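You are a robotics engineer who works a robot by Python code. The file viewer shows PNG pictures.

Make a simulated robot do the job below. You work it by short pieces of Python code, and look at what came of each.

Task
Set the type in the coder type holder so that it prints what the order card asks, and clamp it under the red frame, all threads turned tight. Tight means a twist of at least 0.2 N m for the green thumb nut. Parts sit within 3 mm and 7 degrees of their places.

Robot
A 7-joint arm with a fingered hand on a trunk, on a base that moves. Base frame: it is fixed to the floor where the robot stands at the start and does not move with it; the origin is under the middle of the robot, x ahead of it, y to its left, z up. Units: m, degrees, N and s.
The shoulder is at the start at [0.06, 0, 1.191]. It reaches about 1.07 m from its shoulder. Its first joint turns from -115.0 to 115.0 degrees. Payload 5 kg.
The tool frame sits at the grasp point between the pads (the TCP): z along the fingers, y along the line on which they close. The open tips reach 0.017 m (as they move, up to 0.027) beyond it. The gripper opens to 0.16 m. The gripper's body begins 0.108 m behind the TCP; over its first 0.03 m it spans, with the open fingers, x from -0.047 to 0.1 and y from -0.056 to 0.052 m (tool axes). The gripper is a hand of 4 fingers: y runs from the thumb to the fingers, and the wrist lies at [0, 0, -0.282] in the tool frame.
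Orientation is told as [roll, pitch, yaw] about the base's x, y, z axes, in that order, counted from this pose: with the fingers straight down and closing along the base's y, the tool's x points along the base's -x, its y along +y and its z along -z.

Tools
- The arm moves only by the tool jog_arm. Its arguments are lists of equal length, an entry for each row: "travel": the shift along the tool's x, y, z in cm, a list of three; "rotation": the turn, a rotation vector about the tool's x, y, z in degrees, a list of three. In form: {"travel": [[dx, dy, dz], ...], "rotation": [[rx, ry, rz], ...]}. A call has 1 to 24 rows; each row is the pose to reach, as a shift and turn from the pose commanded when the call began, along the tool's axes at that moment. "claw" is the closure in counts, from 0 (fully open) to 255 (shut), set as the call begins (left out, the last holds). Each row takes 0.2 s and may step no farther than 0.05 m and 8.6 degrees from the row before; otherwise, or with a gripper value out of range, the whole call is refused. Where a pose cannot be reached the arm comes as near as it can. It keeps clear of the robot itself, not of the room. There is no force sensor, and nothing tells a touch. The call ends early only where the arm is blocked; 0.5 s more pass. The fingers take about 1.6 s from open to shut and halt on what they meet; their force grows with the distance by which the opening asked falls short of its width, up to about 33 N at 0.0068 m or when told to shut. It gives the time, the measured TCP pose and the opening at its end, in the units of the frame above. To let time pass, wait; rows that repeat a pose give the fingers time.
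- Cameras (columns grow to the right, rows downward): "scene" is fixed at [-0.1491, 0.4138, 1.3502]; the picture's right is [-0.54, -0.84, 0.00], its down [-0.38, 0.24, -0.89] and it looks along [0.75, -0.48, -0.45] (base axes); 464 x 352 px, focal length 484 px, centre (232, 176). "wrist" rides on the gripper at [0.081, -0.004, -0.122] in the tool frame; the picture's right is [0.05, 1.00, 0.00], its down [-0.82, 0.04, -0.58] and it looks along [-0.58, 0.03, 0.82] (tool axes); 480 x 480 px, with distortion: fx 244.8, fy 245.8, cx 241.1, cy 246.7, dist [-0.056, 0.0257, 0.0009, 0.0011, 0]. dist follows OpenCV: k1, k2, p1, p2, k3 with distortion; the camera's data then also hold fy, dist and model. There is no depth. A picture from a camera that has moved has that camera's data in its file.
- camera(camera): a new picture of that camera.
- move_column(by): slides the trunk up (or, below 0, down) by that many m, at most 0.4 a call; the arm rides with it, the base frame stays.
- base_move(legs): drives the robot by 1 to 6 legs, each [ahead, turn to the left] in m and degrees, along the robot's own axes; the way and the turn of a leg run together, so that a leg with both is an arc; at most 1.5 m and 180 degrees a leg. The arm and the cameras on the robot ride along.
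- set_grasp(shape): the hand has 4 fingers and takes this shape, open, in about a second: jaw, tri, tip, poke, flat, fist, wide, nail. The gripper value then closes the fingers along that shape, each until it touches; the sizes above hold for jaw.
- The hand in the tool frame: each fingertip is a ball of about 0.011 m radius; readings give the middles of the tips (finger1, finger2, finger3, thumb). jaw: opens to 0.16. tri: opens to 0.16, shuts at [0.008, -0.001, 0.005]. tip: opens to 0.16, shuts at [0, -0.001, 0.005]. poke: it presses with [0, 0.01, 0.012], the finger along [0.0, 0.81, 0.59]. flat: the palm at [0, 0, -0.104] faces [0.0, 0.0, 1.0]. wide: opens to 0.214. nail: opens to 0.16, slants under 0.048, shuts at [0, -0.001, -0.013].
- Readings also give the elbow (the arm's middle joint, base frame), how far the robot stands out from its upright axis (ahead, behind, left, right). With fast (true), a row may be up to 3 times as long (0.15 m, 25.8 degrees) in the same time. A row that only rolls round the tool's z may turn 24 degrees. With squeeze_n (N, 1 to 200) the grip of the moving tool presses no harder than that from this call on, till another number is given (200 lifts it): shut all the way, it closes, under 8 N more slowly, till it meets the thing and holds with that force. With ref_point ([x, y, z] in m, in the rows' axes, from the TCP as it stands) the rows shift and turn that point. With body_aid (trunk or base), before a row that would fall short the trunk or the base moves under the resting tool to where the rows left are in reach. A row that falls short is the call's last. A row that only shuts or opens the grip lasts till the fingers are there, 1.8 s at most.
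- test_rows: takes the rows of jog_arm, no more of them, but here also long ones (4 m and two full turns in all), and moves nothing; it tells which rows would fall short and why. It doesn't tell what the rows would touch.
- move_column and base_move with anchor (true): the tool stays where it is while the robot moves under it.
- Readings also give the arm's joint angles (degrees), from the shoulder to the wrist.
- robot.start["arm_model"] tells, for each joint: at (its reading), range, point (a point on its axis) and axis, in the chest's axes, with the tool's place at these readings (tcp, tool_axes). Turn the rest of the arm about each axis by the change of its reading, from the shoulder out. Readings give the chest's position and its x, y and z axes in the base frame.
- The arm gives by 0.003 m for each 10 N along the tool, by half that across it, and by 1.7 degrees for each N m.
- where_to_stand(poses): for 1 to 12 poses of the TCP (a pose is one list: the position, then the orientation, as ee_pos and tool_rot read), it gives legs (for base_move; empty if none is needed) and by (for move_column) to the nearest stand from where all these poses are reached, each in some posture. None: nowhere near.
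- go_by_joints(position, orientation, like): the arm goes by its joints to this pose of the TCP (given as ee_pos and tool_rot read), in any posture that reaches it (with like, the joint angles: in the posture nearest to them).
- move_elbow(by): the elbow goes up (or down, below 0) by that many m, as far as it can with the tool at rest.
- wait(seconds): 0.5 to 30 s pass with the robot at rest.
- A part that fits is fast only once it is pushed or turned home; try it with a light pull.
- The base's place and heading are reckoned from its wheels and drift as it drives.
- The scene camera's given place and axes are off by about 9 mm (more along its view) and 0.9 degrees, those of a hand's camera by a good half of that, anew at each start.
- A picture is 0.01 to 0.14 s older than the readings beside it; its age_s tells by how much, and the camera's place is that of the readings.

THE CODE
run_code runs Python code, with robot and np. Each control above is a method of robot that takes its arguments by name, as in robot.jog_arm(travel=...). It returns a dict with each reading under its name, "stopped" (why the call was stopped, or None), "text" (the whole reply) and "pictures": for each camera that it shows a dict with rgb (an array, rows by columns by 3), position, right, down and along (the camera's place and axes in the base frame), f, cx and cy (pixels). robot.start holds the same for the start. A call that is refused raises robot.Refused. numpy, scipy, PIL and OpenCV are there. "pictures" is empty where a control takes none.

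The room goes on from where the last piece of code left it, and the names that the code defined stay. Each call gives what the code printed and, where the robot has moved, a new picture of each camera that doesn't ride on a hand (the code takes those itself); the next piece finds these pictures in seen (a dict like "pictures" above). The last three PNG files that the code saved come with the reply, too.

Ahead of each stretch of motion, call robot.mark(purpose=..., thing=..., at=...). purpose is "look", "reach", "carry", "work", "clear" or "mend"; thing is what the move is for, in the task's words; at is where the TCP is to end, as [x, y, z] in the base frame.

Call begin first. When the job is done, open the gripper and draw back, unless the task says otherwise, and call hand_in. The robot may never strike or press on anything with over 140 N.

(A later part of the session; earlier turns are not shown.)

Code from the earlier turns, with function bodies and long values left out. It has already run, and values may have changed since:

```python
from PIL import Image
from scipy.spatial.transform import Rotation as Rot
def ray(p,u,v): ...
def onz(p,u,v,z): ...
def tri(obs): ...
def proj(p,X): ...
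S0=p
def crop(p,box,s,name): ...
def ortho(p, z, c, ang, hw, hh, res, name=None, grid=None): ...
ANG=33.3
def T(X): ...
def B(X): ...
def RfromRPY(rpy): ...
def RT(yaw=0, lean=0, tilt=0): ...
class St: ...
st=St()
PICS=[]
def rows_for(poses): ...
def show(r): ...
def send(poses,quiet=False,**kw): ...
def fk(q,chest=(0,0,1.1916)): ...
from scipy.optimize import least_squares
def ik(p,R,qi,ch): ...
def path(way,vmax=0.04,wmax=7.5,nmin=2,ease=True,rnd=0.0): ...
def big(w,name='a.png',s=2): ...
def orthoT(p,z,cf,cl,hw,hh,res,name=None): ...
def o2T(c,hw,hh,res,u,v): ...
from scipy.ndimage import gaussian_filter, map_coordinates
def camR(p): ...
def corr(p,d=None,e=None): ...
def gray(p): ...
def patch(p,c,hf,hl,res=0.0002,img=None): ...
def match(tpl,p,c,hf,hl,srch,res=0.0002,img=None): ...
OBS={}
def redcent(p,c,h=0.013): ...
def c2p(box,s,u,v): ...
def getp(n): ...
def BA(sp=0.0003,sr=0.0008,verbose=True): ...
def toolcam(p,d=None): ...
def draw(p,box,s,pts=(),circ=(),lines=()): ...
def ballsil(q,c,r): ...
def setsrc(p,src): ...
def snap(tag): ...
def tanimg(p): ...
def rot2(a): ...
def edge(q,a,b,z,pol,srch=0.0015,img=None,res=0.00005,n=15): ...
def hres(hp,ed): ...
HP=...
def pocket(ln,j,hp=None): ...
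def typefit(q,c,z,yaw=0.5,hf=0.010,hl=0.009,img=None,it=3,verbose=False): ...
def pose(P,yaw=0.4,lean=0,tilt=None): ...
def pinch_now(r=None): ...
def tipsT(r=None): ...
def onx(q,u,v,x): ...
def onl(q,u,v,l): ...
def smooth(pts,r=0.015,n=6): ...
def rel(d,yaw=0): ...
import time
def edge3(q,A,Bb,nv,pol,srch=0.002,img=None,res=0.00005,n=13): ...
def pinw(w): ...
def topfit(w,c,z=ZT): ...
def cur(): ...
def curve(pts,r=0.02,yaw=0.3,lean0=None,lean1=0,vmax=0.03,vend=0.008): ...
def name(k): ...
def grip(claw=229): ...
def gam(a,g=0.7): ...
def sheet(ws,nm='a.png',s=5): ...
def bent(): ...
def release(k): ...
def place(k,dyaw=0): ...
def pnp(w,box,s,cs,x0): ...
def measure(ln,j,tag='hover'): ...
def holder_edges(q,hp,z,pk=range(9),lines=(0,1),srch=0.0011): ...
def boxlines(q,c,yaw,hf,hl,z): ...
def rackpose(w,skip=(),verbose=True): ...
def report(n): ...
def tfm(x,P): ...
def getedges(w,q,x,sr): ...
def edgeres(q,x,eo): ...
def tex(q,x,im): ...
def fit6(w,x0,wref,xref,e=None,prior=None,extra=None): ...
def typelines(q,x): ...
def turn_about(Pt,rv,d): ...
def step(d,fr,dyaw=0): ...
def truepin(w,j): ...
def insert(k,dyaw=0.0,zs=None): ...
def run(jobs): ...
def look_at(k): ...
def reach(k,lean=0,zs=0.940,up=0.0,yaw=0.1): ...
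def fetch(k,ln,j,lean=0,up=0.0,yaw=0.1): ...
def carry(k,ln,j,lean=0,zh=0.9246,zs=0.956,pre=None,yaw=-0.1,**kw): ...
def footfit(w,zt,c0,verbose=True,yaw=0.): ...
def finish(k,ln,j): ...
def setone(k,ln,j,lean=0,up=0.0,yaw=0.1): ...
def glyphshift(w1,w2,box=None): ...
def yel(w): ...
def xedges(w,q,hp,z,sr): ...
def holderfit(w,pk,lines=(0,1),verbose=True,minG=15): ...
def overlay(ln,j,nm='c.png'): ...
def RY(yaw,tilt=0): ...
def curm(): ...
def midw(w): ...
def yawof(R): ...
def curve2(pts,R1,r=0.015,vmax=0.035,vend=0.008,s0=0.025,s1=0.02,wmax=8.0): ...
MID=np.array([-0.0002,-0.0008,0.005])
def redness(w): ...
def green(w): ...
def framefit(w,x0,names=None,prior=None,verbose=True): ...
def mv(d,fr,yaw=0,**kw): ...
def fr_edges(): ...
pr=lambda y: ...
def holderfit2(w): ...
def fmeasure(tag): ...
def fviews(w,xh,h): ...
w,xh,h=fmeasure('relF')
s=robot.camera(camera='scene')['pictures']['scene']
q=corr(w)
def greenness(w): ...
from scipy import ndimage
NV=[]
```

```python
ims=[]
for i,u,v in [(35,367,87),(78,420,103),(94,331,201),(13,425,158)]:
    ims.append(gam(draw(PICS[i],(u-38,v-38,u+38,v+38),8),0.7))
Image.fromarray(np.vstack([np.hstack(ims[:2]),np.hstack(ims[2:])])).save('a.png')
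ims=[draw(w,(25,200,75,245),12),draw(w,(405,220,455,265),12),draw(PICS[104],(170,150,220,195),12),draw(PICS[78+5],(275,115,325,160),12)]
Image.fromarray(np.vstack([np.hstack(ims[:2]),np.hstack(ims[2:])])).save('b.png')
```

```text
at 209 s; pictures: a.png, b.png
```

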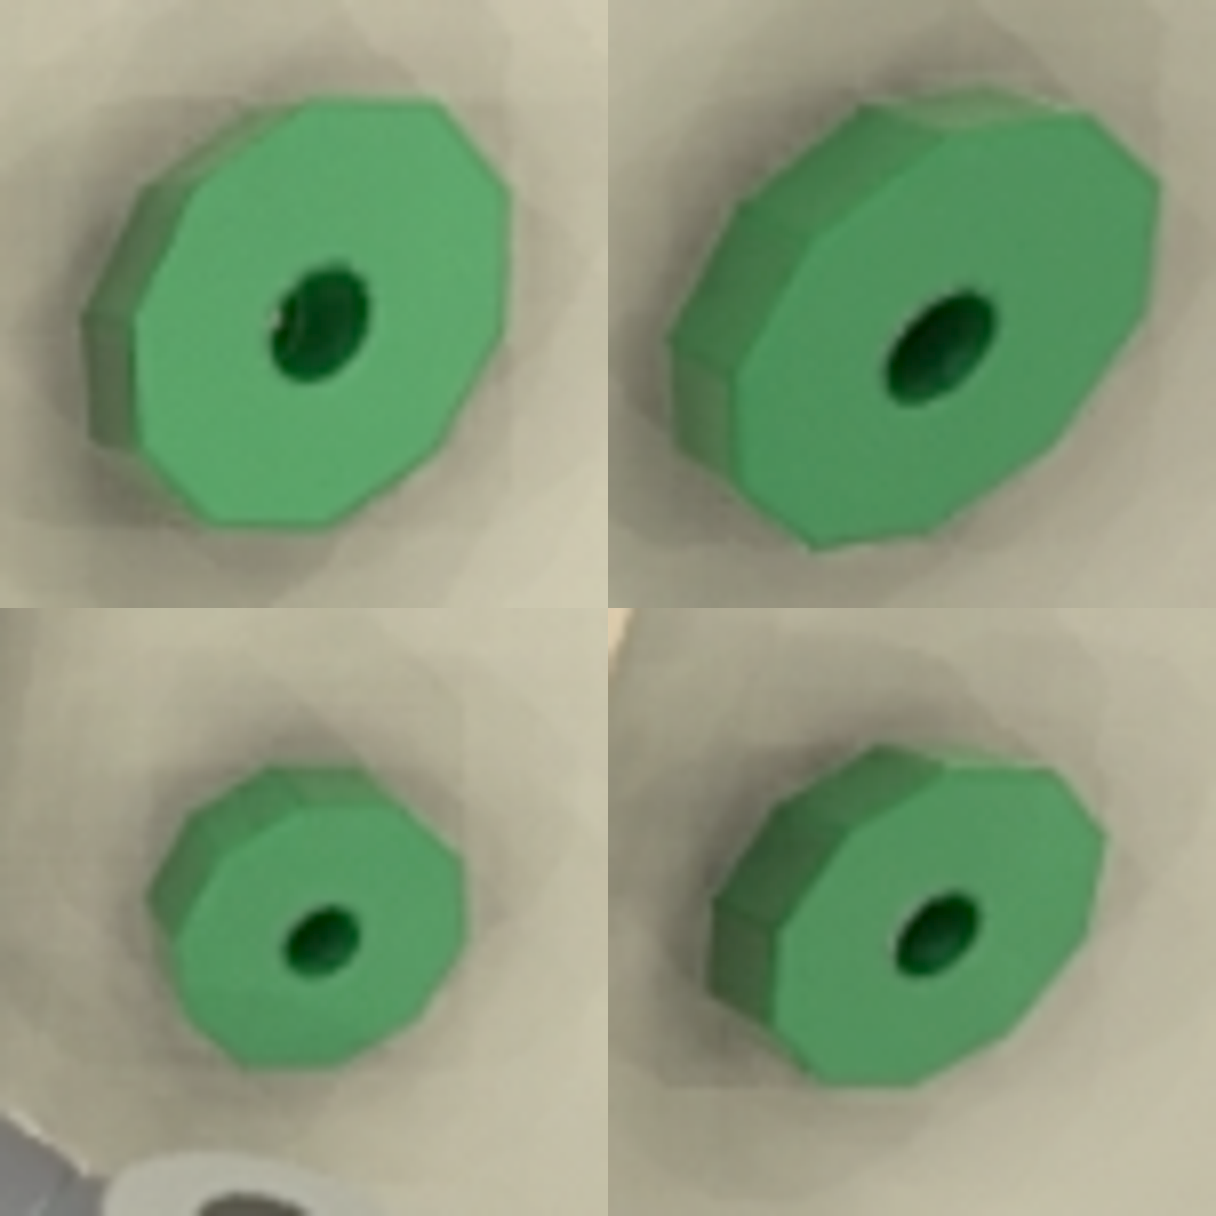

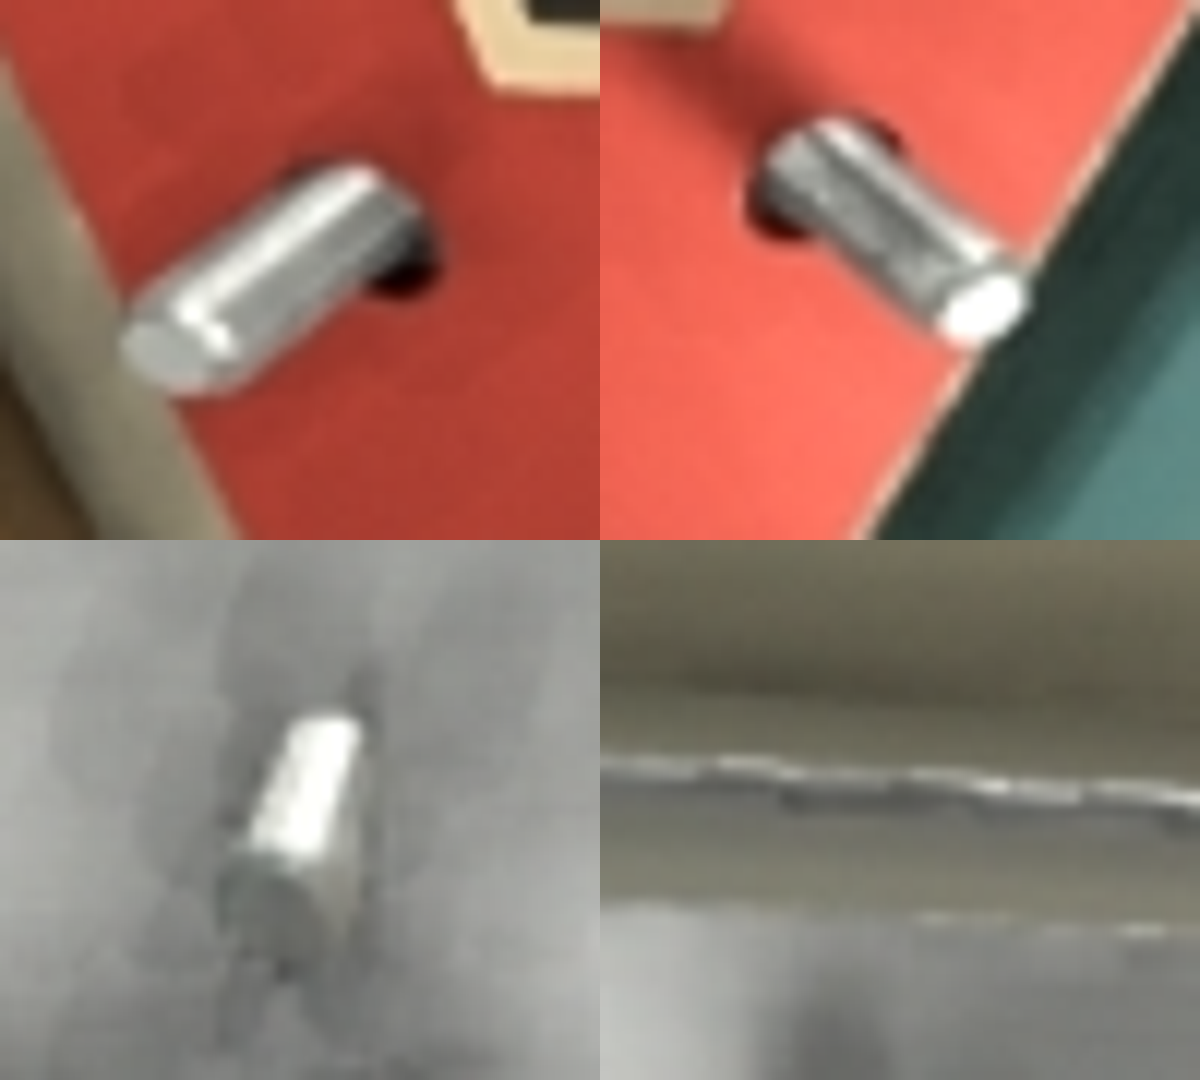

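```python
def bx(u,v): return (u-38,v-38)
V35=[(310,99),(438,101),(511,193),(504,325),(441,449),(327,528),(208,525),(138,444),(134,318),(195,187)]
V94=[(298-0,808-608),(393,801-608),(463,859-608),(467,940-608),(420,1018-608),(335,1067-608),(247,1068-608),(189,1022-608),(174,940-608),(216,858-608)]
V13=[(947-608,767-608),(1052-608,770-608),(1107-608,836-608),(1087-608,933-608),(1012-608,1030-608),(912-608,1087-608),(821-608,1085-608),(774-608,1024-608),(777-608,929-608),(850-608,829-608)]
V78=[(946-608,130),(1089-608,115),(1160-608,187),(1148-608,311),(1055-608,446),(932-608,532),(815-608,549),(739-608,481),(733-608,371),(812-608,241)]
X,e=tri([(corr(PICS[35]),*c2p(bx(367,87),8,321,323)),(corr(PICS[94]),*c2p(bx(331,201),8,322,333)),(corr(PICS[13]),*c2p(bx(425,158),8,329,326)),(corr(PICS[5]),*c2p((0,0),3,1275,681))]);print(T(X),e)
ZN=T(X)[2]
def decfit(i,box,V,z):
    q=corr(PICS[i]);P=np.array([T(onz(q,*c2p(box,8,*v),z)) for v in V])[:,:2];c=P.mean(0);d=P-c
    ang=np.degrees(np.angle(np.exp(1j*10*np.arctan2(d[:,1],d[:,0])).mean()))/10;print(i,c,'R',np.linalg.norm(d,axis=1).mean(),'vertex angle',ang);return c,ang
for a in [(35,bx(367,87),V35),(94,bx(331,201),V94),(13,bx(425,158),V13),(78,bx(420,103),V78)]: decfit(*a,ZN)
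# height: a bottom vertex under a top vertex
for i,box,t,b in [(13,bx(425,158),(777-608,929-608),(712-608,900-608)),(78,bx(420,103),(812-608,241),(740-608,203)),(35,bx(367,87),(134,318),(82,315))]:
    q=corr(PICS[i]);P=T(onz(q,*c2p(box,8,*t),ZN));o,d=ray(q,*c2p(box,8,*b));o=T(o);d=T(d);s_=((P-o)[:2]@d[:2])/(d[:2]@d[:2]);print('bottom z',(o+s_*d)[2])
q=corr(PICS[35]);print('hole',[T(onz(q,*c2p(bx(367,87),8,*v),ZN)) for v in [(271,335),(371,310),(335,263),(307,383)]])
q=corr(w);o=[(q,*c2p((25,200),12,166,355)),(corr(PICS[5]),*OBS[(5,'studR')]),(corr(PICS[3]),*OBS[(3,'studR')]),(corr(PICS[8]),*c2p((0,0),2,375,199))];print('studR',T(tri(o)[0]),tri(o)[1])
o=[(q,*c2p((405,220),12,982-600,308)),(corr(PICS[104]),*c2p((170,150),12,272,912-540))];print('studL',T(tri(o)[0]),tri(o)[1])
print(HP[:2]+rot2(HP[2])@[0,0.1213],HP[:2]+rot2(HP[2])@[0,-0.1213])
```

```text
[ 0.5812 -0.3629  0.8765] [0.0005943335152865666, 0.0006361896961290353, 0.0002479142896666421, 0.0004618071758436243]
35 [ 0.5806 -0.3634] R 0.012901261529550276 vertex angle 2.865679397027006
94 [ 0.5807 -0.3623] R 0.012943179195147776 vertex angle 3.5869152166304614
13 [ 0.5811 -0.3629] R 0.01289565703934164 vertex angle 2.9528057954593048
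78 [ 0.614  -0.4488] R 0.012954863152910714 vertex angle 7.046060715412561
bottom z 0.8676160141296194
bottom z 0.8673280801535752
bottom z 0.867177177553203
hole [array([ 0.5775, -0.3643,  0.8765]), array([ 0.5839, -0.3624,  0.8765]), array([ 0.5805, -0.36  ,  0.8765]), array([ 0.581 , -0.3668,  0.8765])]
studR [ 0.3827 -0.267   0.9054] [0.00022321387958145847, 0.00038696101962985754, 0.00023788227248513919, 0.0005738531045021273]
studL [ 0.3801 -0.0227  0.9056] [0.0009160704493670749, 0.0009160704493670588]
[ 0.3808 -0.0248] [ 0.382  -0.2674]
at 209 s; pictures: none, as the robot has not moved
```

```python
send([rel([0,0,0.012]),rel([0,0,0.032]),rel([0,0,0.05])],quiet=True)
N2=np.array([0.6135,-0.4487]);N1=np.array([0.5809,-0.3629]);ZTAB=0.8675
robot.mark(purpose='reach',thing='green thumb nut',at=B(np.r_[N2,0.875]).tolist())
r=robot.set_grasp(shape='nail');st.last=r;print(r['fingertips'])
p0=curm();rows=curve2([p0,[0.49,-0.43,0.945],[N2[0],N2[1],0.935],[N2[0],N2[1],0.905]],RY(-11,0),r=0.06,vmax=0.04,s0=0.0,s1=0.13)
print([ (T(p+R@MID).round(3).tolist(),round(yawof(R))) for p,R in rows])
r=send(rows,claw=198);print(r['fingertips'],r['joint angles'])
w=snap('overN2');big(w,'a.png',3)
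s=robot.camera(camera='scene')['pictures']['scene'];crop(s,(130,70,260,200),8,'b.png')
```

```text
[[0.0306, 0.1234, -0.0155], [0.0, 0.0912, 0.0067], [-0.0289, 0.1237, -0.0136], [0.0004, -0.0916, 0.0056]]
[([0.386, -0.156, 0.95], 88), ([0.391, -0.171, 0.95], 85), ([0.4, -0.194, 0.95], 78), ([0.409, -0.217, 0.949], 70), ([0.417, -0.237, 0.949], 62), ([0.424, -0.257, 0.948], 54), ([0.431, -0.275, 0.948], 47), ([0.438, -0.293, 0.948], 39), ([0.445, -0.311, 0.947], 31), ([0.452, -0.329, 0.947], 23), ([0.459, -0.349, 0.947], 15), ([0.467, -0.369, 0.946], 7), ([0.477, -0.392, 0.946], 0), ([0.497, -0.416, 0.944], -8), ([0.531, -0.435, 0.942], -11), ([0.57, -0.442, 0.938], -11), ([0.601, -0.447, 0.931], -11), ([0.614, -0.449, 0.919], -11), ([0.614, -0.449, 0.908], -11), ([0.614, -0.449, 0.905], -11)]
t 215.9 T [ 0.6136 -0.4497  0.9079] cmd [ 0.6143 -0.4487  0.91  ] rot [0.1, 0.0, -67.5] w 0.0366 stop None
[[0.0297, 0.1249, -0.0159], [0.0004, 0.0288, -0.0128], [-0.0302, 0.125, -0.0153], [-0.0003, -0.031, -0.0141]] [10.5, 49.5, 14.2, 61.0, -35.5, 83.8, -44.0]
at 216 s; pictures: scene, a.png, b.png
```

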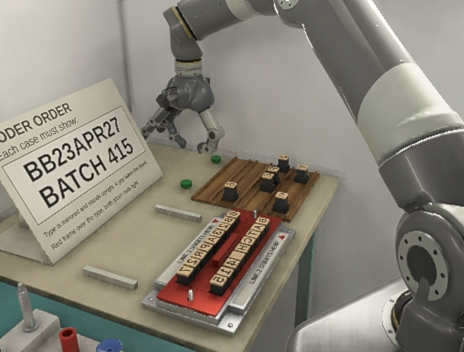

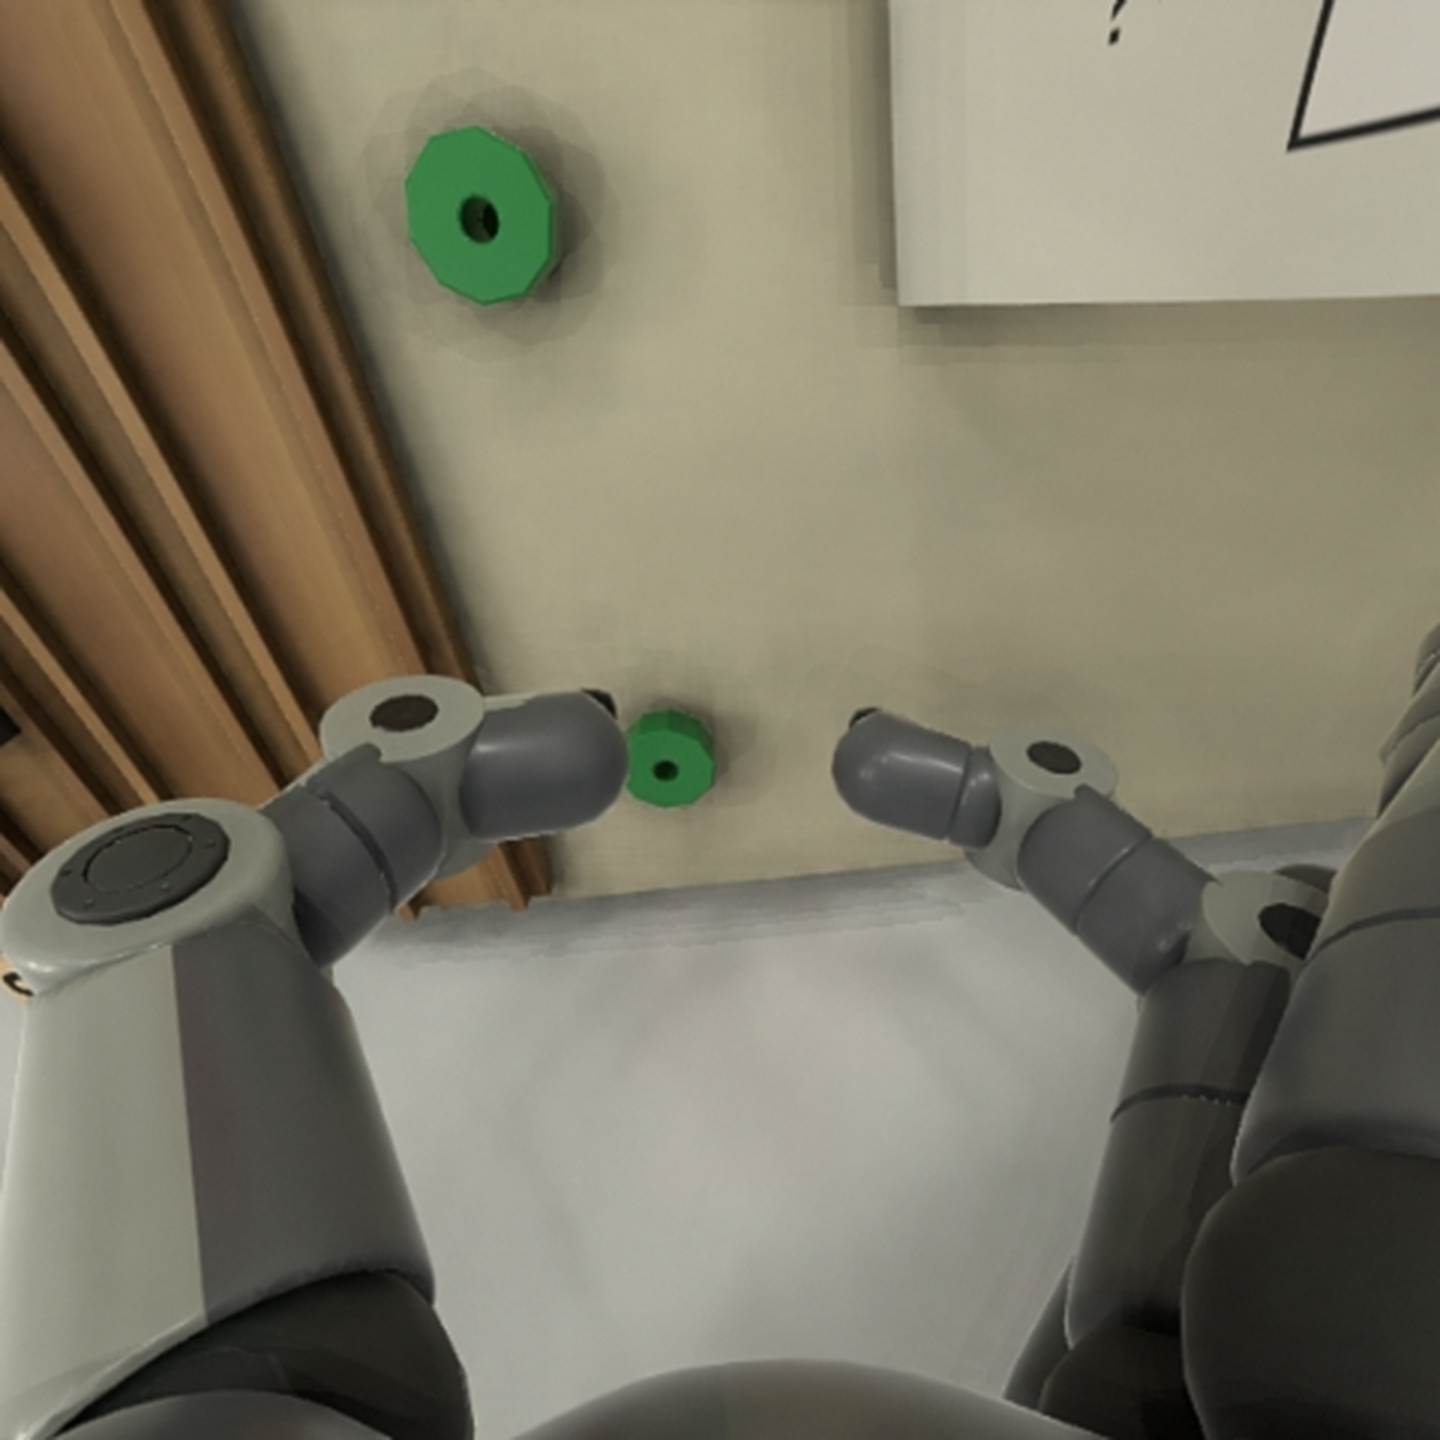

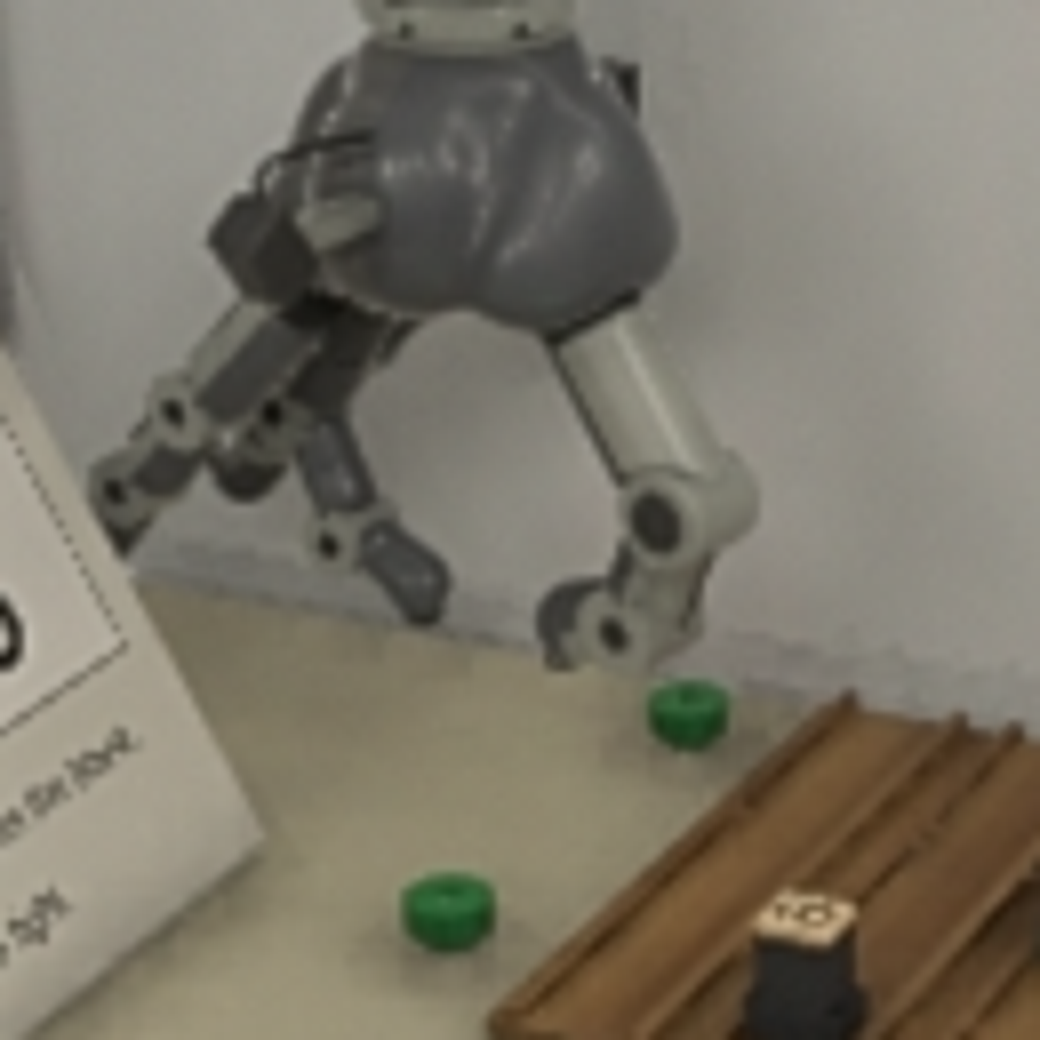

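```python
q=corr(w);ZN=0.8765
print('nut2',T(onz(q,665/3,770/3,ZN)),'nut1',T(onz(q,479/3,219/3,ZN)),'card corner',T(onz(q,900/3,303/3,ZTAB)))
sq=corr(s);print('scene',T(onz(sq,*c2p((130,70),8,688,697),ZN)),T(onz(sq,*c2p((130,70),8,449,890),ZN)))
print('S0',T(onz(sq,576/3,488/3,ZN)),T(onz(sq,*c2p((0,70),6,975,630),ZTAB)))
Image.fromarray(np.hstack([draw(S0,(100,70,260,230),5),draw(s,(100,70,260,230),5)])).save('a.png')
ims=[]
for i in list(range(100,len(PICS))):
    ims.append((i,PICS[i]['tag']))
print(ims)
Image.fromarray(np.hstack([draw(PICS[i],(0,200,60,400),4) for i in range(105,len(PICS)-1)])).save('b.png')
```

```text
nut2 [ 0.5915 -0.4848  0.8765] nut1 [ 0.5808 -0.3626  0.8765] card corner [ 0.6547 -0.3864  0.8675]
scene [ 0.5807 -0.5063  0.8765] [ 0.5834 -0.3661  0.8765]
S0 [ 0.6159 -0.4534  0.8765] [ 0.6566 -0.3864  0.8675]
[(100, 'at(1, 1)'), (101, 'hover'), (102, 'in'), (103, 'seat'), (104, 'rel'), (105, 'overF'), (106, 'atF'), (107, 'atF'), (108, 'gripF'), (109, 'hoverF'), (110, 'hF2'), (111, 'hF3'), (112, 'hF4'), (113, 'hF5'), (114, 'relF'), (115, 'overN2')]
at 216 s; pictures: a.png
```

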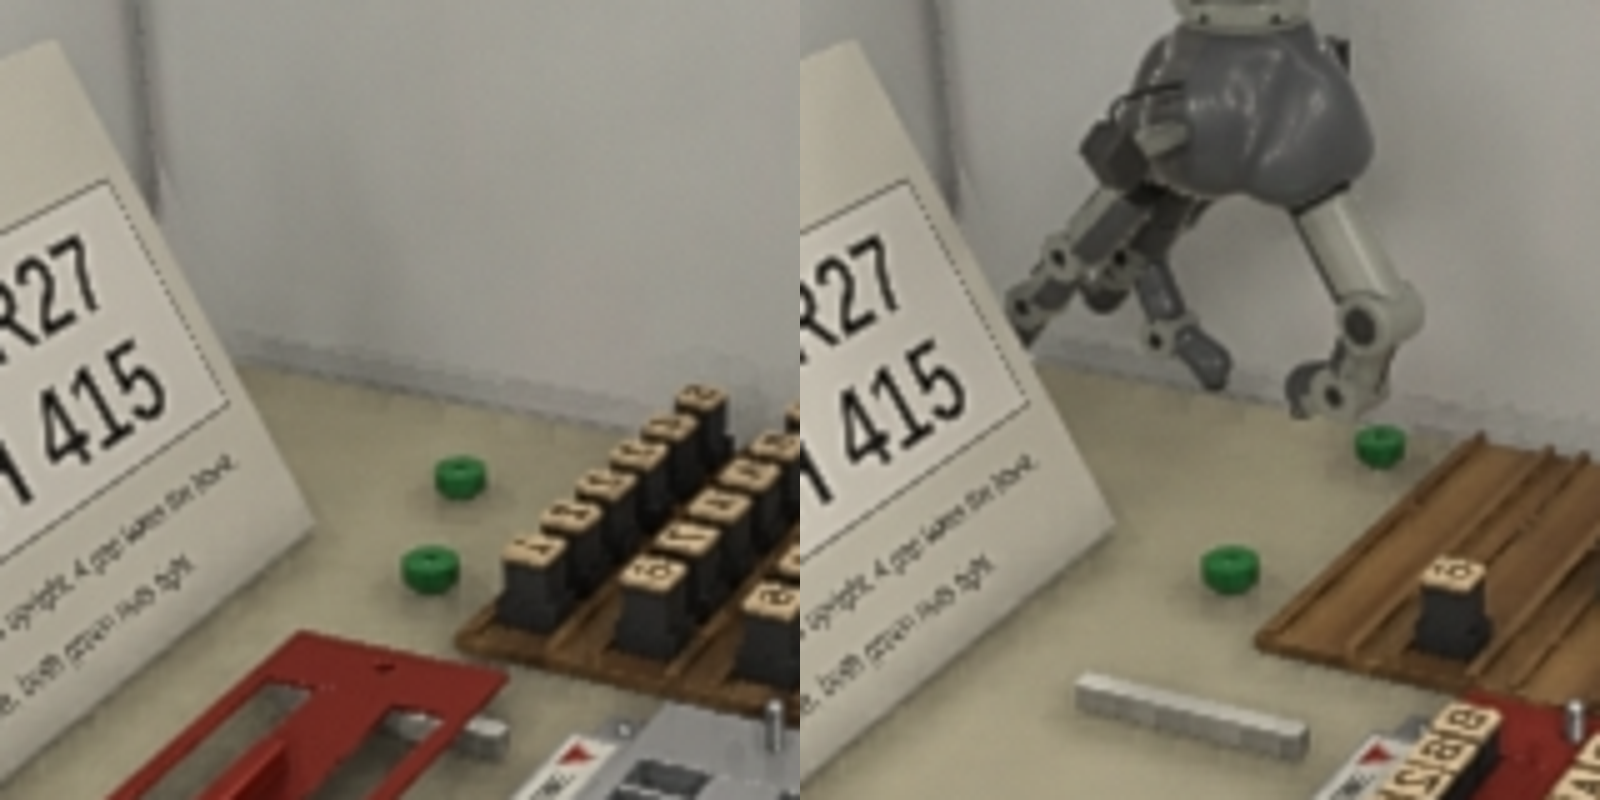

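```python
w=snap('overN2b');big(w,'a.png',2)
s=robot.camera(camera='scene')['pictures']['scene'];crop(s,(130,70,290,200),7,'b.png')
def nutblob(w,near=None):
    g=greenness(w);lab,n=ndimage.label(g>22);out=[]
    for k in range(1,n+1):
        m_=lab==k
        if m_.sum()>40 and w['rgb'][m_][:,2].mean()<90 and w['rgb'][m_][:,0].mean()<80:
            v,u=ndimage.center_of_mass(m_);out.append((round(u,1),round(v,1),int(m_.sum()),T(onz(corr(w),u,v,0.873))))
    return out
print(nutblob(w));print(nutblob(s));print(nutblob(PICS[-2]));print(w['age_s'],PICS[-2]['age_s'])
```

```text
[(np.float64(159.7), np.float64(70.9), 2360, array([ 0.5801, -0.3616,  0.873 ])), (np.float64(208.7), np.float64(279.6), 679, array([ 0.5752, -0.5103,  0.873 ]))]
[(np.float64(215.5), np.float64(158.5), 62, array([ 0.5798, -0.5039,  0.873 ])), (np.float64(185.6), np.float64(183.1), 95, array([ 0.5817, -0.3623,  0.873 ]))]
[(np.float64(159.7), np.float64(71.1), 2325, array([ 0.5801, -0.3616,  0.873 ])), (np.float64(222.4), np.float64(252.8), 806, array([ 0.5921, -0.4837,  0.873 ]))]
0.043 0.043
at 216 s; pictures: a.png, b.png
```

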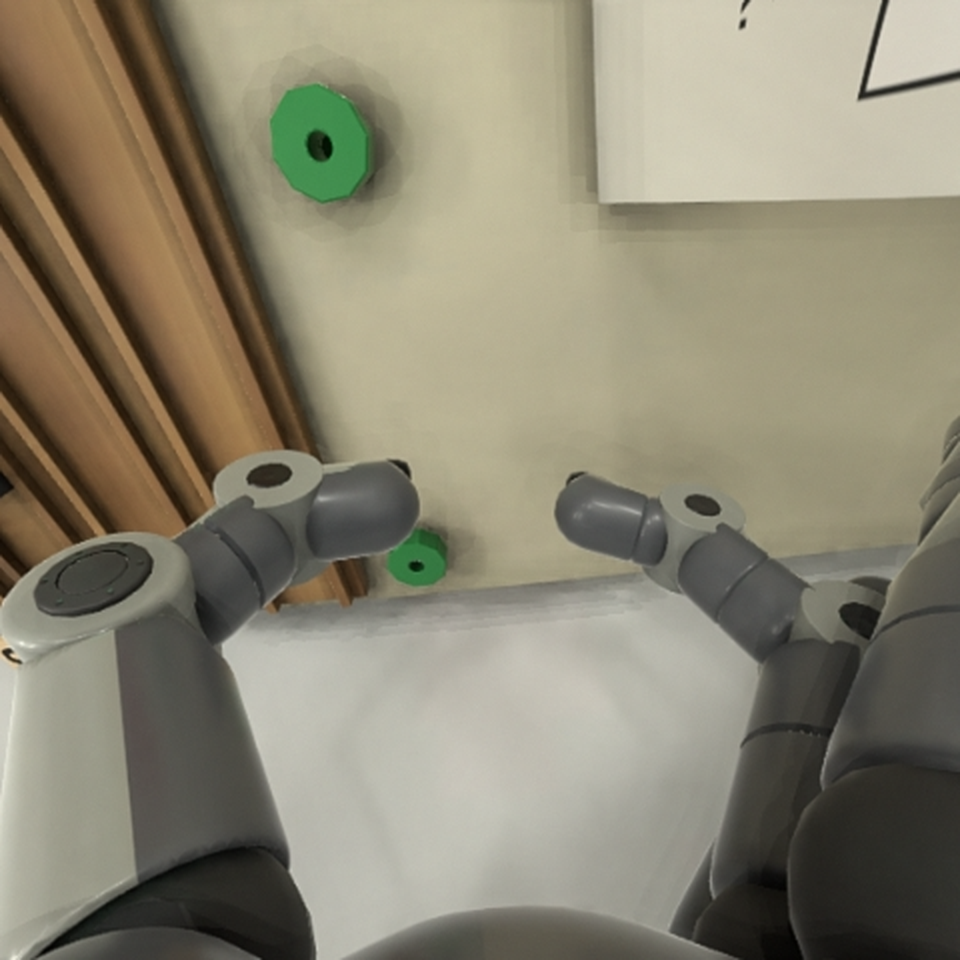

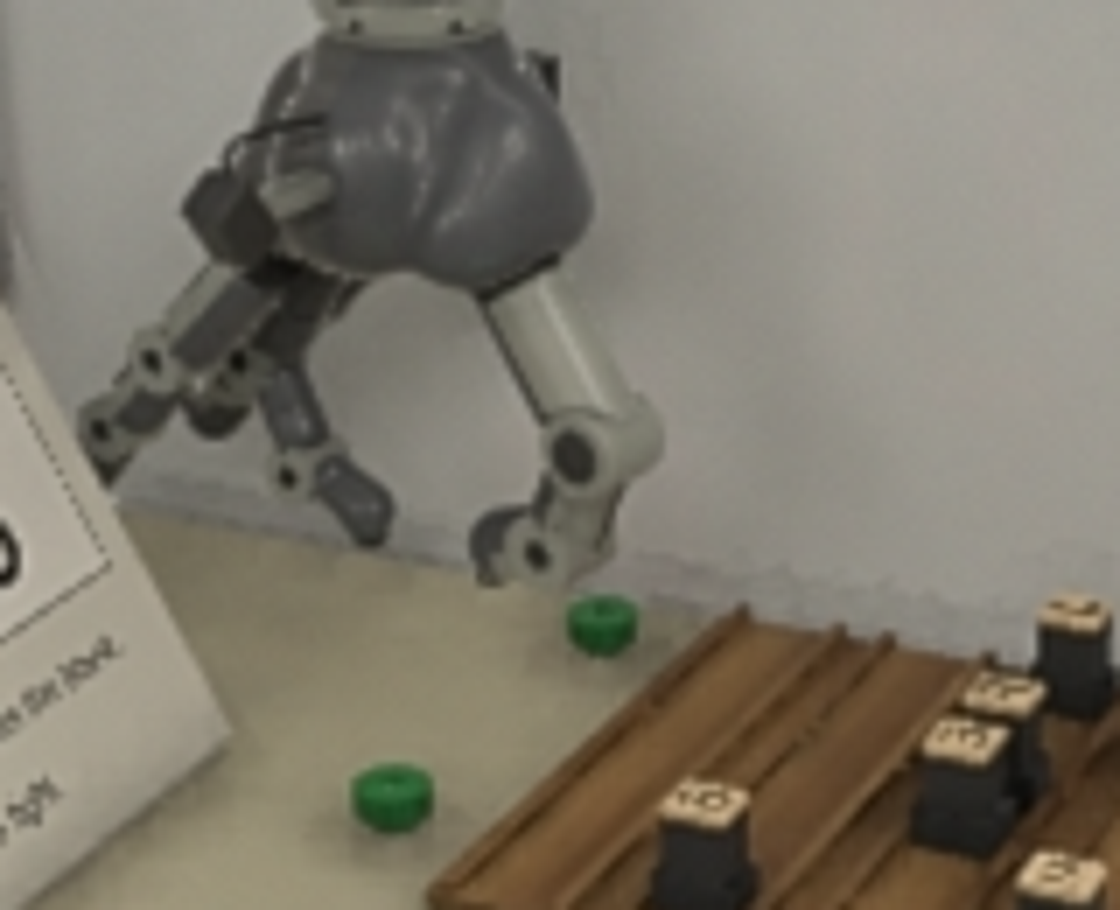

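```python
for i in range(2):
    w=snap('overN2c');s=robot.camera(camera='scene')['pictures']['scene'];print(nutblob(w)[-1],nutblob(s)[0]);time.sleep(0.3)
q=corr(w);orthoT(q,ZN,0.575,-0.50,0.05,0.05,0.0001,'a.png')
print('edge',T(onz(q,520/2,589/2,ZTAB)),'rack corner',T(onz(q,367/2,597/2,0.872)))
```

```text
(np.float64(208.5), np.float64(279.6), 655, array([ 0.5751, -0.5104,  0.873 ])) (np.float64(215.6), np.float64(158.4), 63, array([ 0.5797, -0.5042,  0.873 ]))
(np.float64(208.6), np.float64(279.6), 660, array([ 0.5751, -0.5104,  0.873 ])) (np.float64(215.5), np.float64(158.5), 62, array([ 0.5798, -0.5039,  0.873 ]))
edge [ 0.6174 -0.5402  0.8675] rack corner [ 0.5466 -0.5314  0.872 ]
at 216 s; pictures: a.png
```

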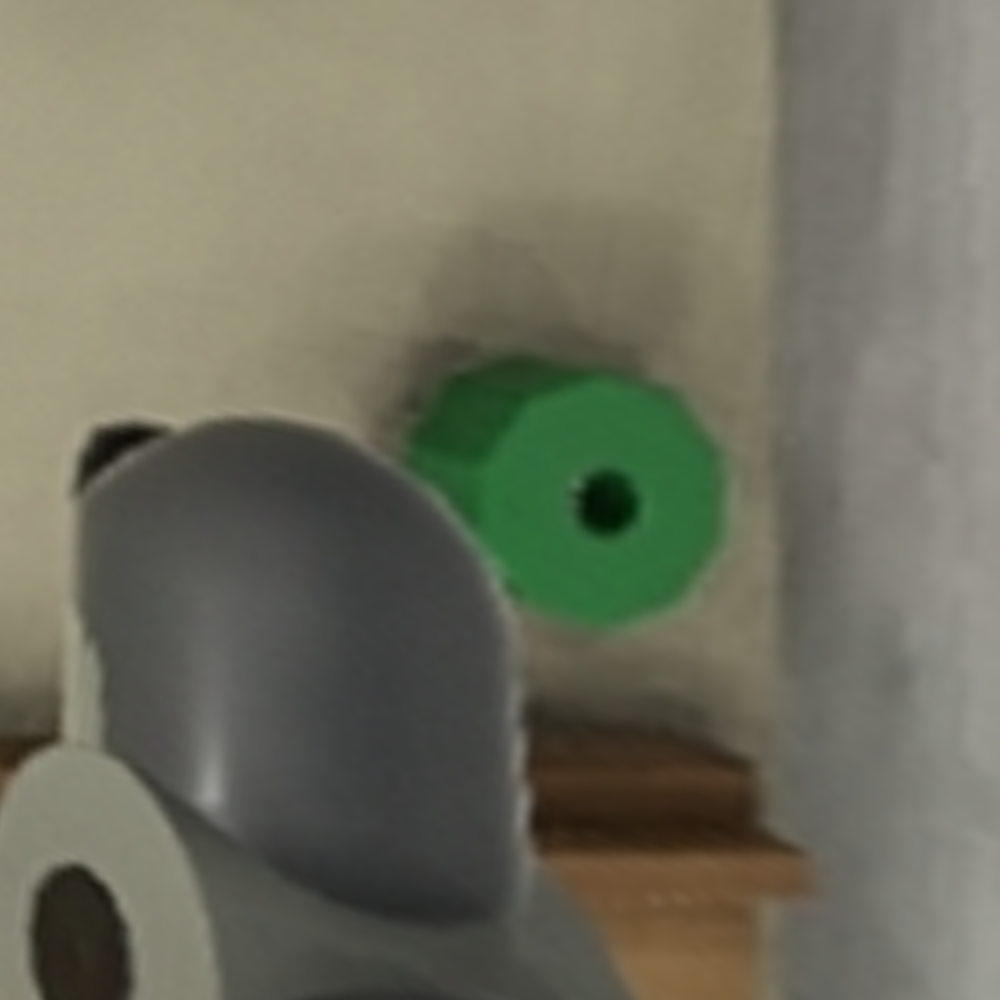

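```python
N2=np.array([0.5748,-0.5105])
robot.mark(purpose='reach',thing='green thumb nut',at=B(np.r_[N2,0.882]).tolist())
r=robot.set_grasp(shape='tip');st.last=r
w=snap('tipN2');print(nutblob(w)[-1],nutblob(robot.camera(camera='scene')['pictures']['scene'])[0])
def RL(yaw,lean=0,tilt=0): return Rot.from_euler('z',yaw,degrees=True).as_matrix()@RT(0,lean,tilt)
orthoT(corr(w),ZN,0.575,-0.50,0.04,0.04,0.0001,'a.png')
```

```text
(np.float64(207.8), np.float64(279.0), 707, array([ 0.5746, -0.5099,  0.873 ])) (np.float64(185.6), np.float64(183.0), 93, array([ 0.5819, -0.3628,  0.873 ]))
at 217 s; pictures: scene, a.png
```

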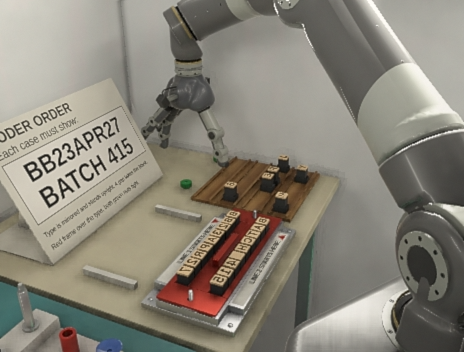

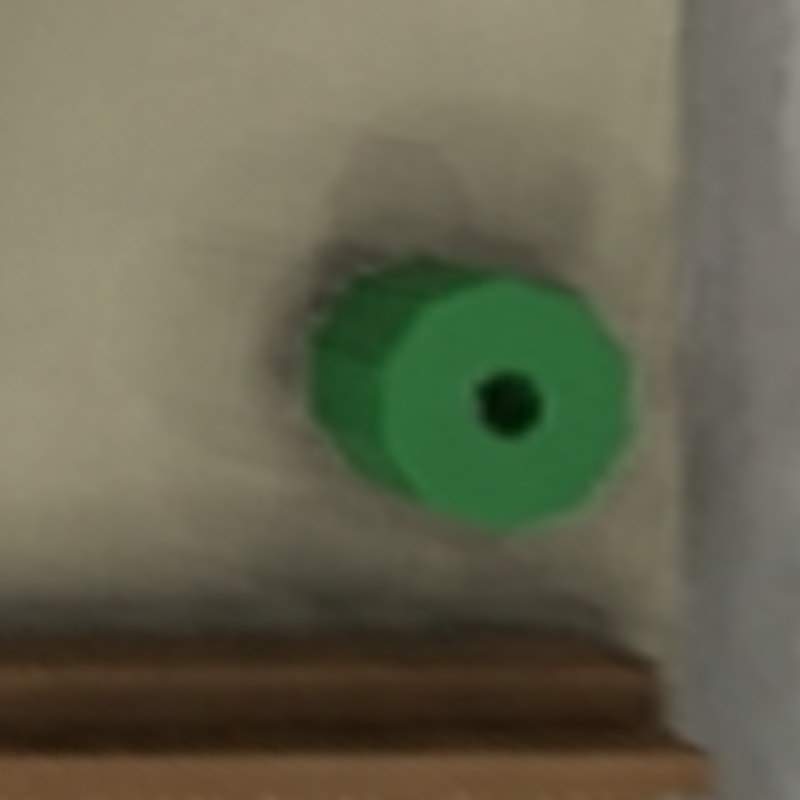

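```python
N2=np.array([0.5746,-0.5109]);YN=19;u=np.array([np.cos(np.radians(YN)),np.sin(np.radians(YN))])
p0=curm();tgt=np.r_[N2+0.004*u,0.892]
rows=curve2([p0,[tgt[0],tgt[1],0.902],tgt],RL(YN,6,1.5),r=0.008,vmax=0.012,vend=0.006,s0=0.0,s1=0.01)
r=send(rows,claw=198);print(len(rows),r['fingertips'])
w=snap('hovN2');Image.fromarray(gam(draw(w,(150,160,340,300),7))).save('a.png')
def nutfit(w,x0,prior,verbose=True,use=range(10)):
    """top decagon + hole by edges; x = centre of the top face, rotvec (deg)"""
    q=corr(w);x=np.array(x0,float);g=gaussian_filter(greenness(w),0.3);G=green(w)
    def seg(k,x):
        a=np.radians([36*k+5,36*k+31]);a0=np.radians(36*k+18);n=np.array([np.cos(a0),np.sin(a0),0]);t=np.array([-n[1],n[0],0])
        return tfm(x,np.array([n*0.0123-t*0.003,n*0.0123+t*0.003])),Rot.from_rotvec(np.radians(x[3:])).apply(n)
    def hseg(k,x):
        a0=np.radians(45*k);n=np.array([np.cos(a0),np.sin(a0),0]);t=np.array([-n[1],n[0],0])
        return tfm(x,np.array([n*0.0033-t*0.0005,n*0.0033+t*0.0005])),Rot.from_rotvec(np.radians(x[3:])).apply(n)
    cam=T(q['position'])
    for sr in (0.0022,0.001,0.0007):
        O=[]
        for k in use:
            (A,Bb),N=seg(k,x);facing=N@(cam-(A+Bb)/2)/np.linalg.norm(cam-A)
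            if abs(facing)<0.08 and facing>0: continue
            s,gg=edge3(q,A,Bb,N,-1,sr,G if facing>0 else g)
            if gg>(4 if facing>0 else 8) and abs(s)<sr*0.98: O.append((seg,k,proj(q,B((A+Bb)/2+s*N))[0],s))
        for k in range(8):
            (A,Bb),N=hseg(k,x);s,gg=edge3(q,A,Bb,N,1,min(sr,0.002),G,n=5)
            if gg>8 and abs(s)<sr*0.98: O.append((hseg,k,proj(q,B((A+Bb)/2+s*N))[0],s))
        def f(y):
            r=[]
            for fn,k,uv,_ in O:
                p=proj(q,B(fn(k,y)[0]));t=p[1]-p[0];t/=np.linalg.norm(t);r.append((t[0]*(uv-p[0])[1]-t[1]*(uv-p[0])[0])/0.3)
            return np.r_[r,prior(y)]
        s_=least_squares(f,x,x_scale=[1e-3]*3+[1]*3,loss='cauchy');x=s_.x
    if verbose: print('nut',x.round(4),len(O),'rms %.2f'%np.sqrt(np.mean(s_.fun**2)))
    return x
def nutlines(q,x,side=True):
    a=np.radians(np.arange(0,361,36));P=np.c_[0.01293*np.cos(a),0.01293*np.sin(a),0*a];b=np.radians(np.arange(0,361,20));Hh=np.c_[0.0033*np.cos(b),0.0033*np.sin(b),0*b]
    return [proj(q,B(tfm(x,L))) for L in ([P,Hh,P-[0,0,0.009]] if side else [P,Hh])]
flat=lambda z:(lambda y:np.r_[y[3:5]/0.1,(y[2]-z)/0.0005])
xn=nutfit(w,np.r_[N2,ZN,0,0,1],flat(ZN));print('mid',midw(w),curm())
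Image.fromarray(gam(draw(w,(150,160,340,300),7,lines=nutlines(corr(w),xn,False)))).save('a.png')
s=robot.camera(camera='scene')['pictures']['scene'];crop(s,(170,110,260,190),12,'b.png')
```

```text
t 219.2 T [ 0.5773 -0.5088  0.8975] cmd [ 0.5788 -0.5087  0.897 ] rot [1.4, -6.0, -37.9] w 0.049 stop None
8 [[0.0297, 0.1249, -0.0159], [-0.0009, 0.0302, 0.0061], [-0.0302, 0.125, -0.0153], [-0.0001, -0.0431, 0.0046]]
nut [ 0.5754 -0.5105  0.8765  0.0008  0.0039 17.3151] 16 rms 0.64
mid [ 0.5769 -0.5097  0.8925] [ 0.5784 -0.5096  0.892 ]
at 220 s; pictures: scene, a.png, b.png
```

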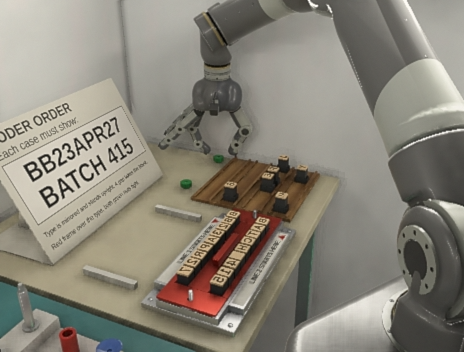

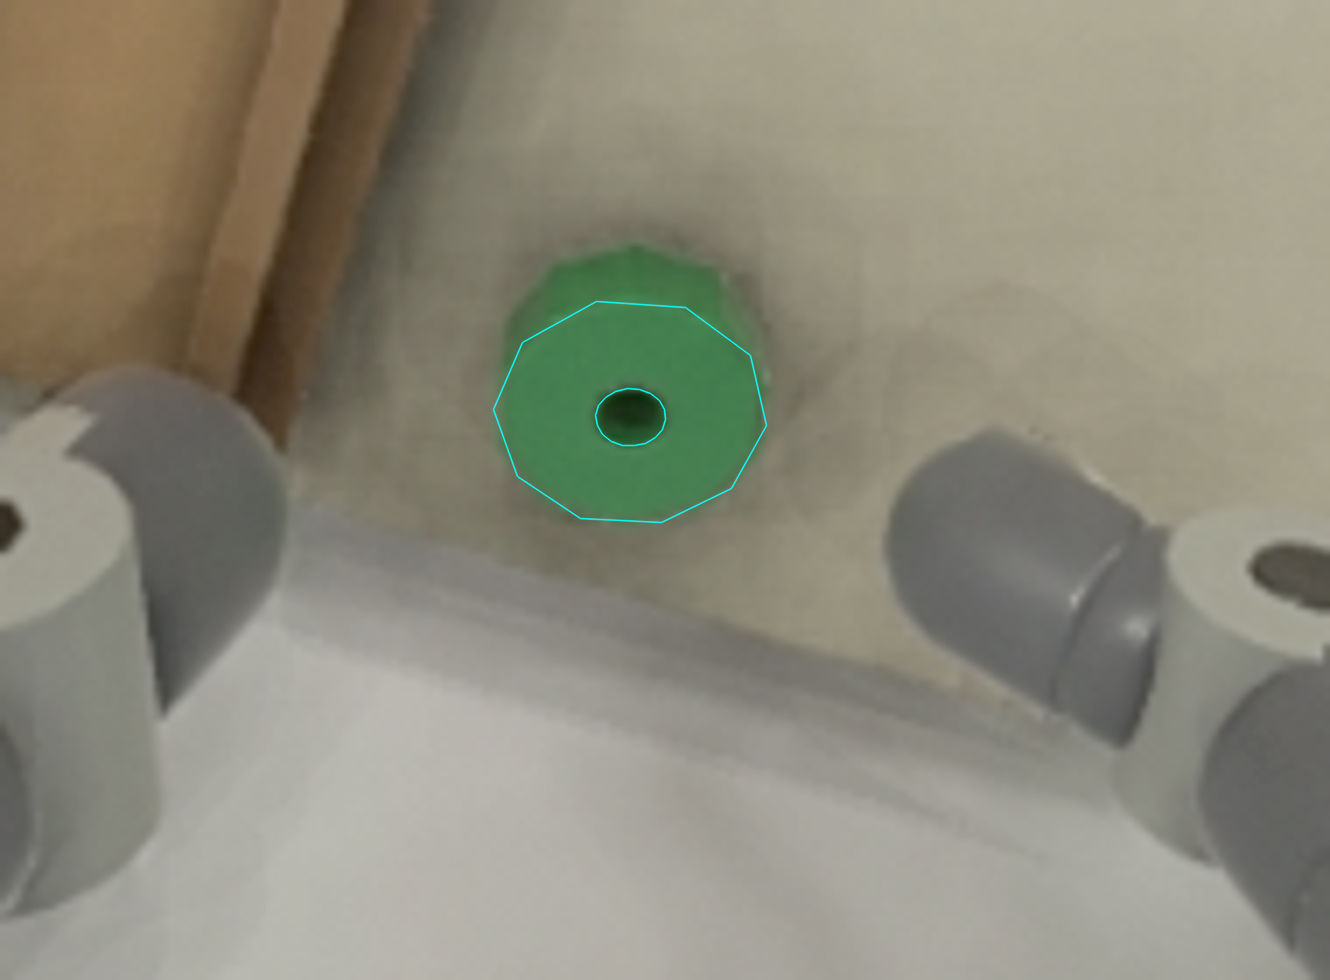

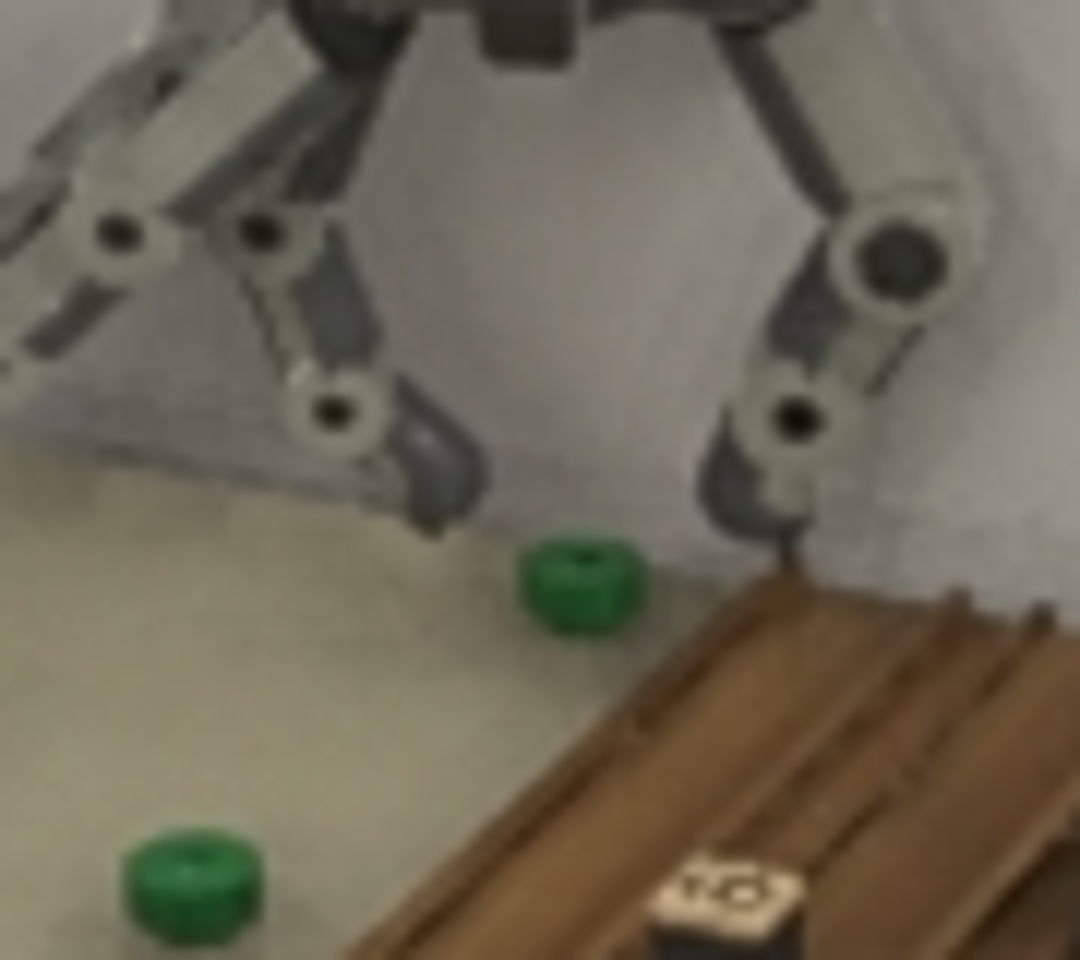

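```python
print(bent())
c=curm()+[0,0,0];base=c[:2]-(midw(w)[:2]-xn[:2])*0.7-0.3*0.004*u   # commanded place of the nut's centre
print(base)
R=st.R
pts=[(0.004,0.889),(0.0065,0.8845),(0.011,0.8805),(0.0135,0.8778),(0.014,0.8772)]
r=send([(B(np.r_[base+o*u,z_])-R@MID,R) for o,z_ in pts]);print(r['fingertips'])
w=snap('atN2')
def nutfit2(w,x0,prior,use=range(10),yaws=(0,9,18,27)):
    q=corr(w);best=None;g=gaussian_filter(greenness(w),0.3);G=green(w);cam=T(q['position'])
    for dy in yaws:
        x=np.array(x0,float);x[5]+=dy;x=nutfit(w,x,prior,False,use)
        # score: edge strength along the whole sides
        sc=0
        for k in use:
            a0=np.radians(36*k+18);n=np.array([np.cos(a0),np.sin(a0),0]);t=np.array([-n[1],n[0],0])
            A,Bb=tfm(x,np.array([n*0.0123-t*0.0038,n*0.0123+t*0.0038]));N=Rot.from_rotvec(np.radians(x[3:])).apply(n);facing=N@(cam-A)
            sc+=edge3(q,A,Bb,N,-1,0.0002,G if facing>0 else g)[1]
        if best is None or sc>best[0]: best=(sc,x)
    print('nut',best[1].round(4),round(best[0]));return best[1]
m=midw(w);xn=nutfit2(w,np.r_[m[:2]-0.005*u,ZN,0,0,1],flat(ZN));d=xn[:3]-m;print('nut - mid: along',round(d[:2]@u*1000,1),'across',round((d[1]*u[0]-d[0]*u[1])*1000,1),'z',round(d[2]*1000,1))
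Image.fromarray(gam(draw(w,(170,180,320,290),8,lines=nutlines(corr(w),xn,False)))).save('a.png')
s=robot.camera(camera='scene')['pictures']['scene'];crop(s,(170,110,260,190),12,'b.png')
```

```text
[[ 0.0299  0.1221 -0.012 ]
 [ 0.      0.0236  0.0056]
 [-0.0296  0.1226 -0.0118]
 [ 0.0005 -0.0362  0.005 ]]
[ 0.5762 -0.5106]
t 220.8 T [ 0.588  -0.5065  0.8817] cmd [ 0.5898 -0.5051  0.8822] rot [1.4, -6.0, -37.9] w 0.0364 stop None
[[0.0297, 0.1249, -0.0159], [-0.0003, 0.0272, 0.0064], [-0.0302, 0.125, -0.0153], [-0.0001, -0.0308, 0.0035]]
nut [ 0.5807 -0.5079  0.8758  0.0049  0.0006  2.1116] 140
nut - mid: along -6.6 across 1.8 z -1.0
at 221 s; pictures: scene, a.png, b.png
```

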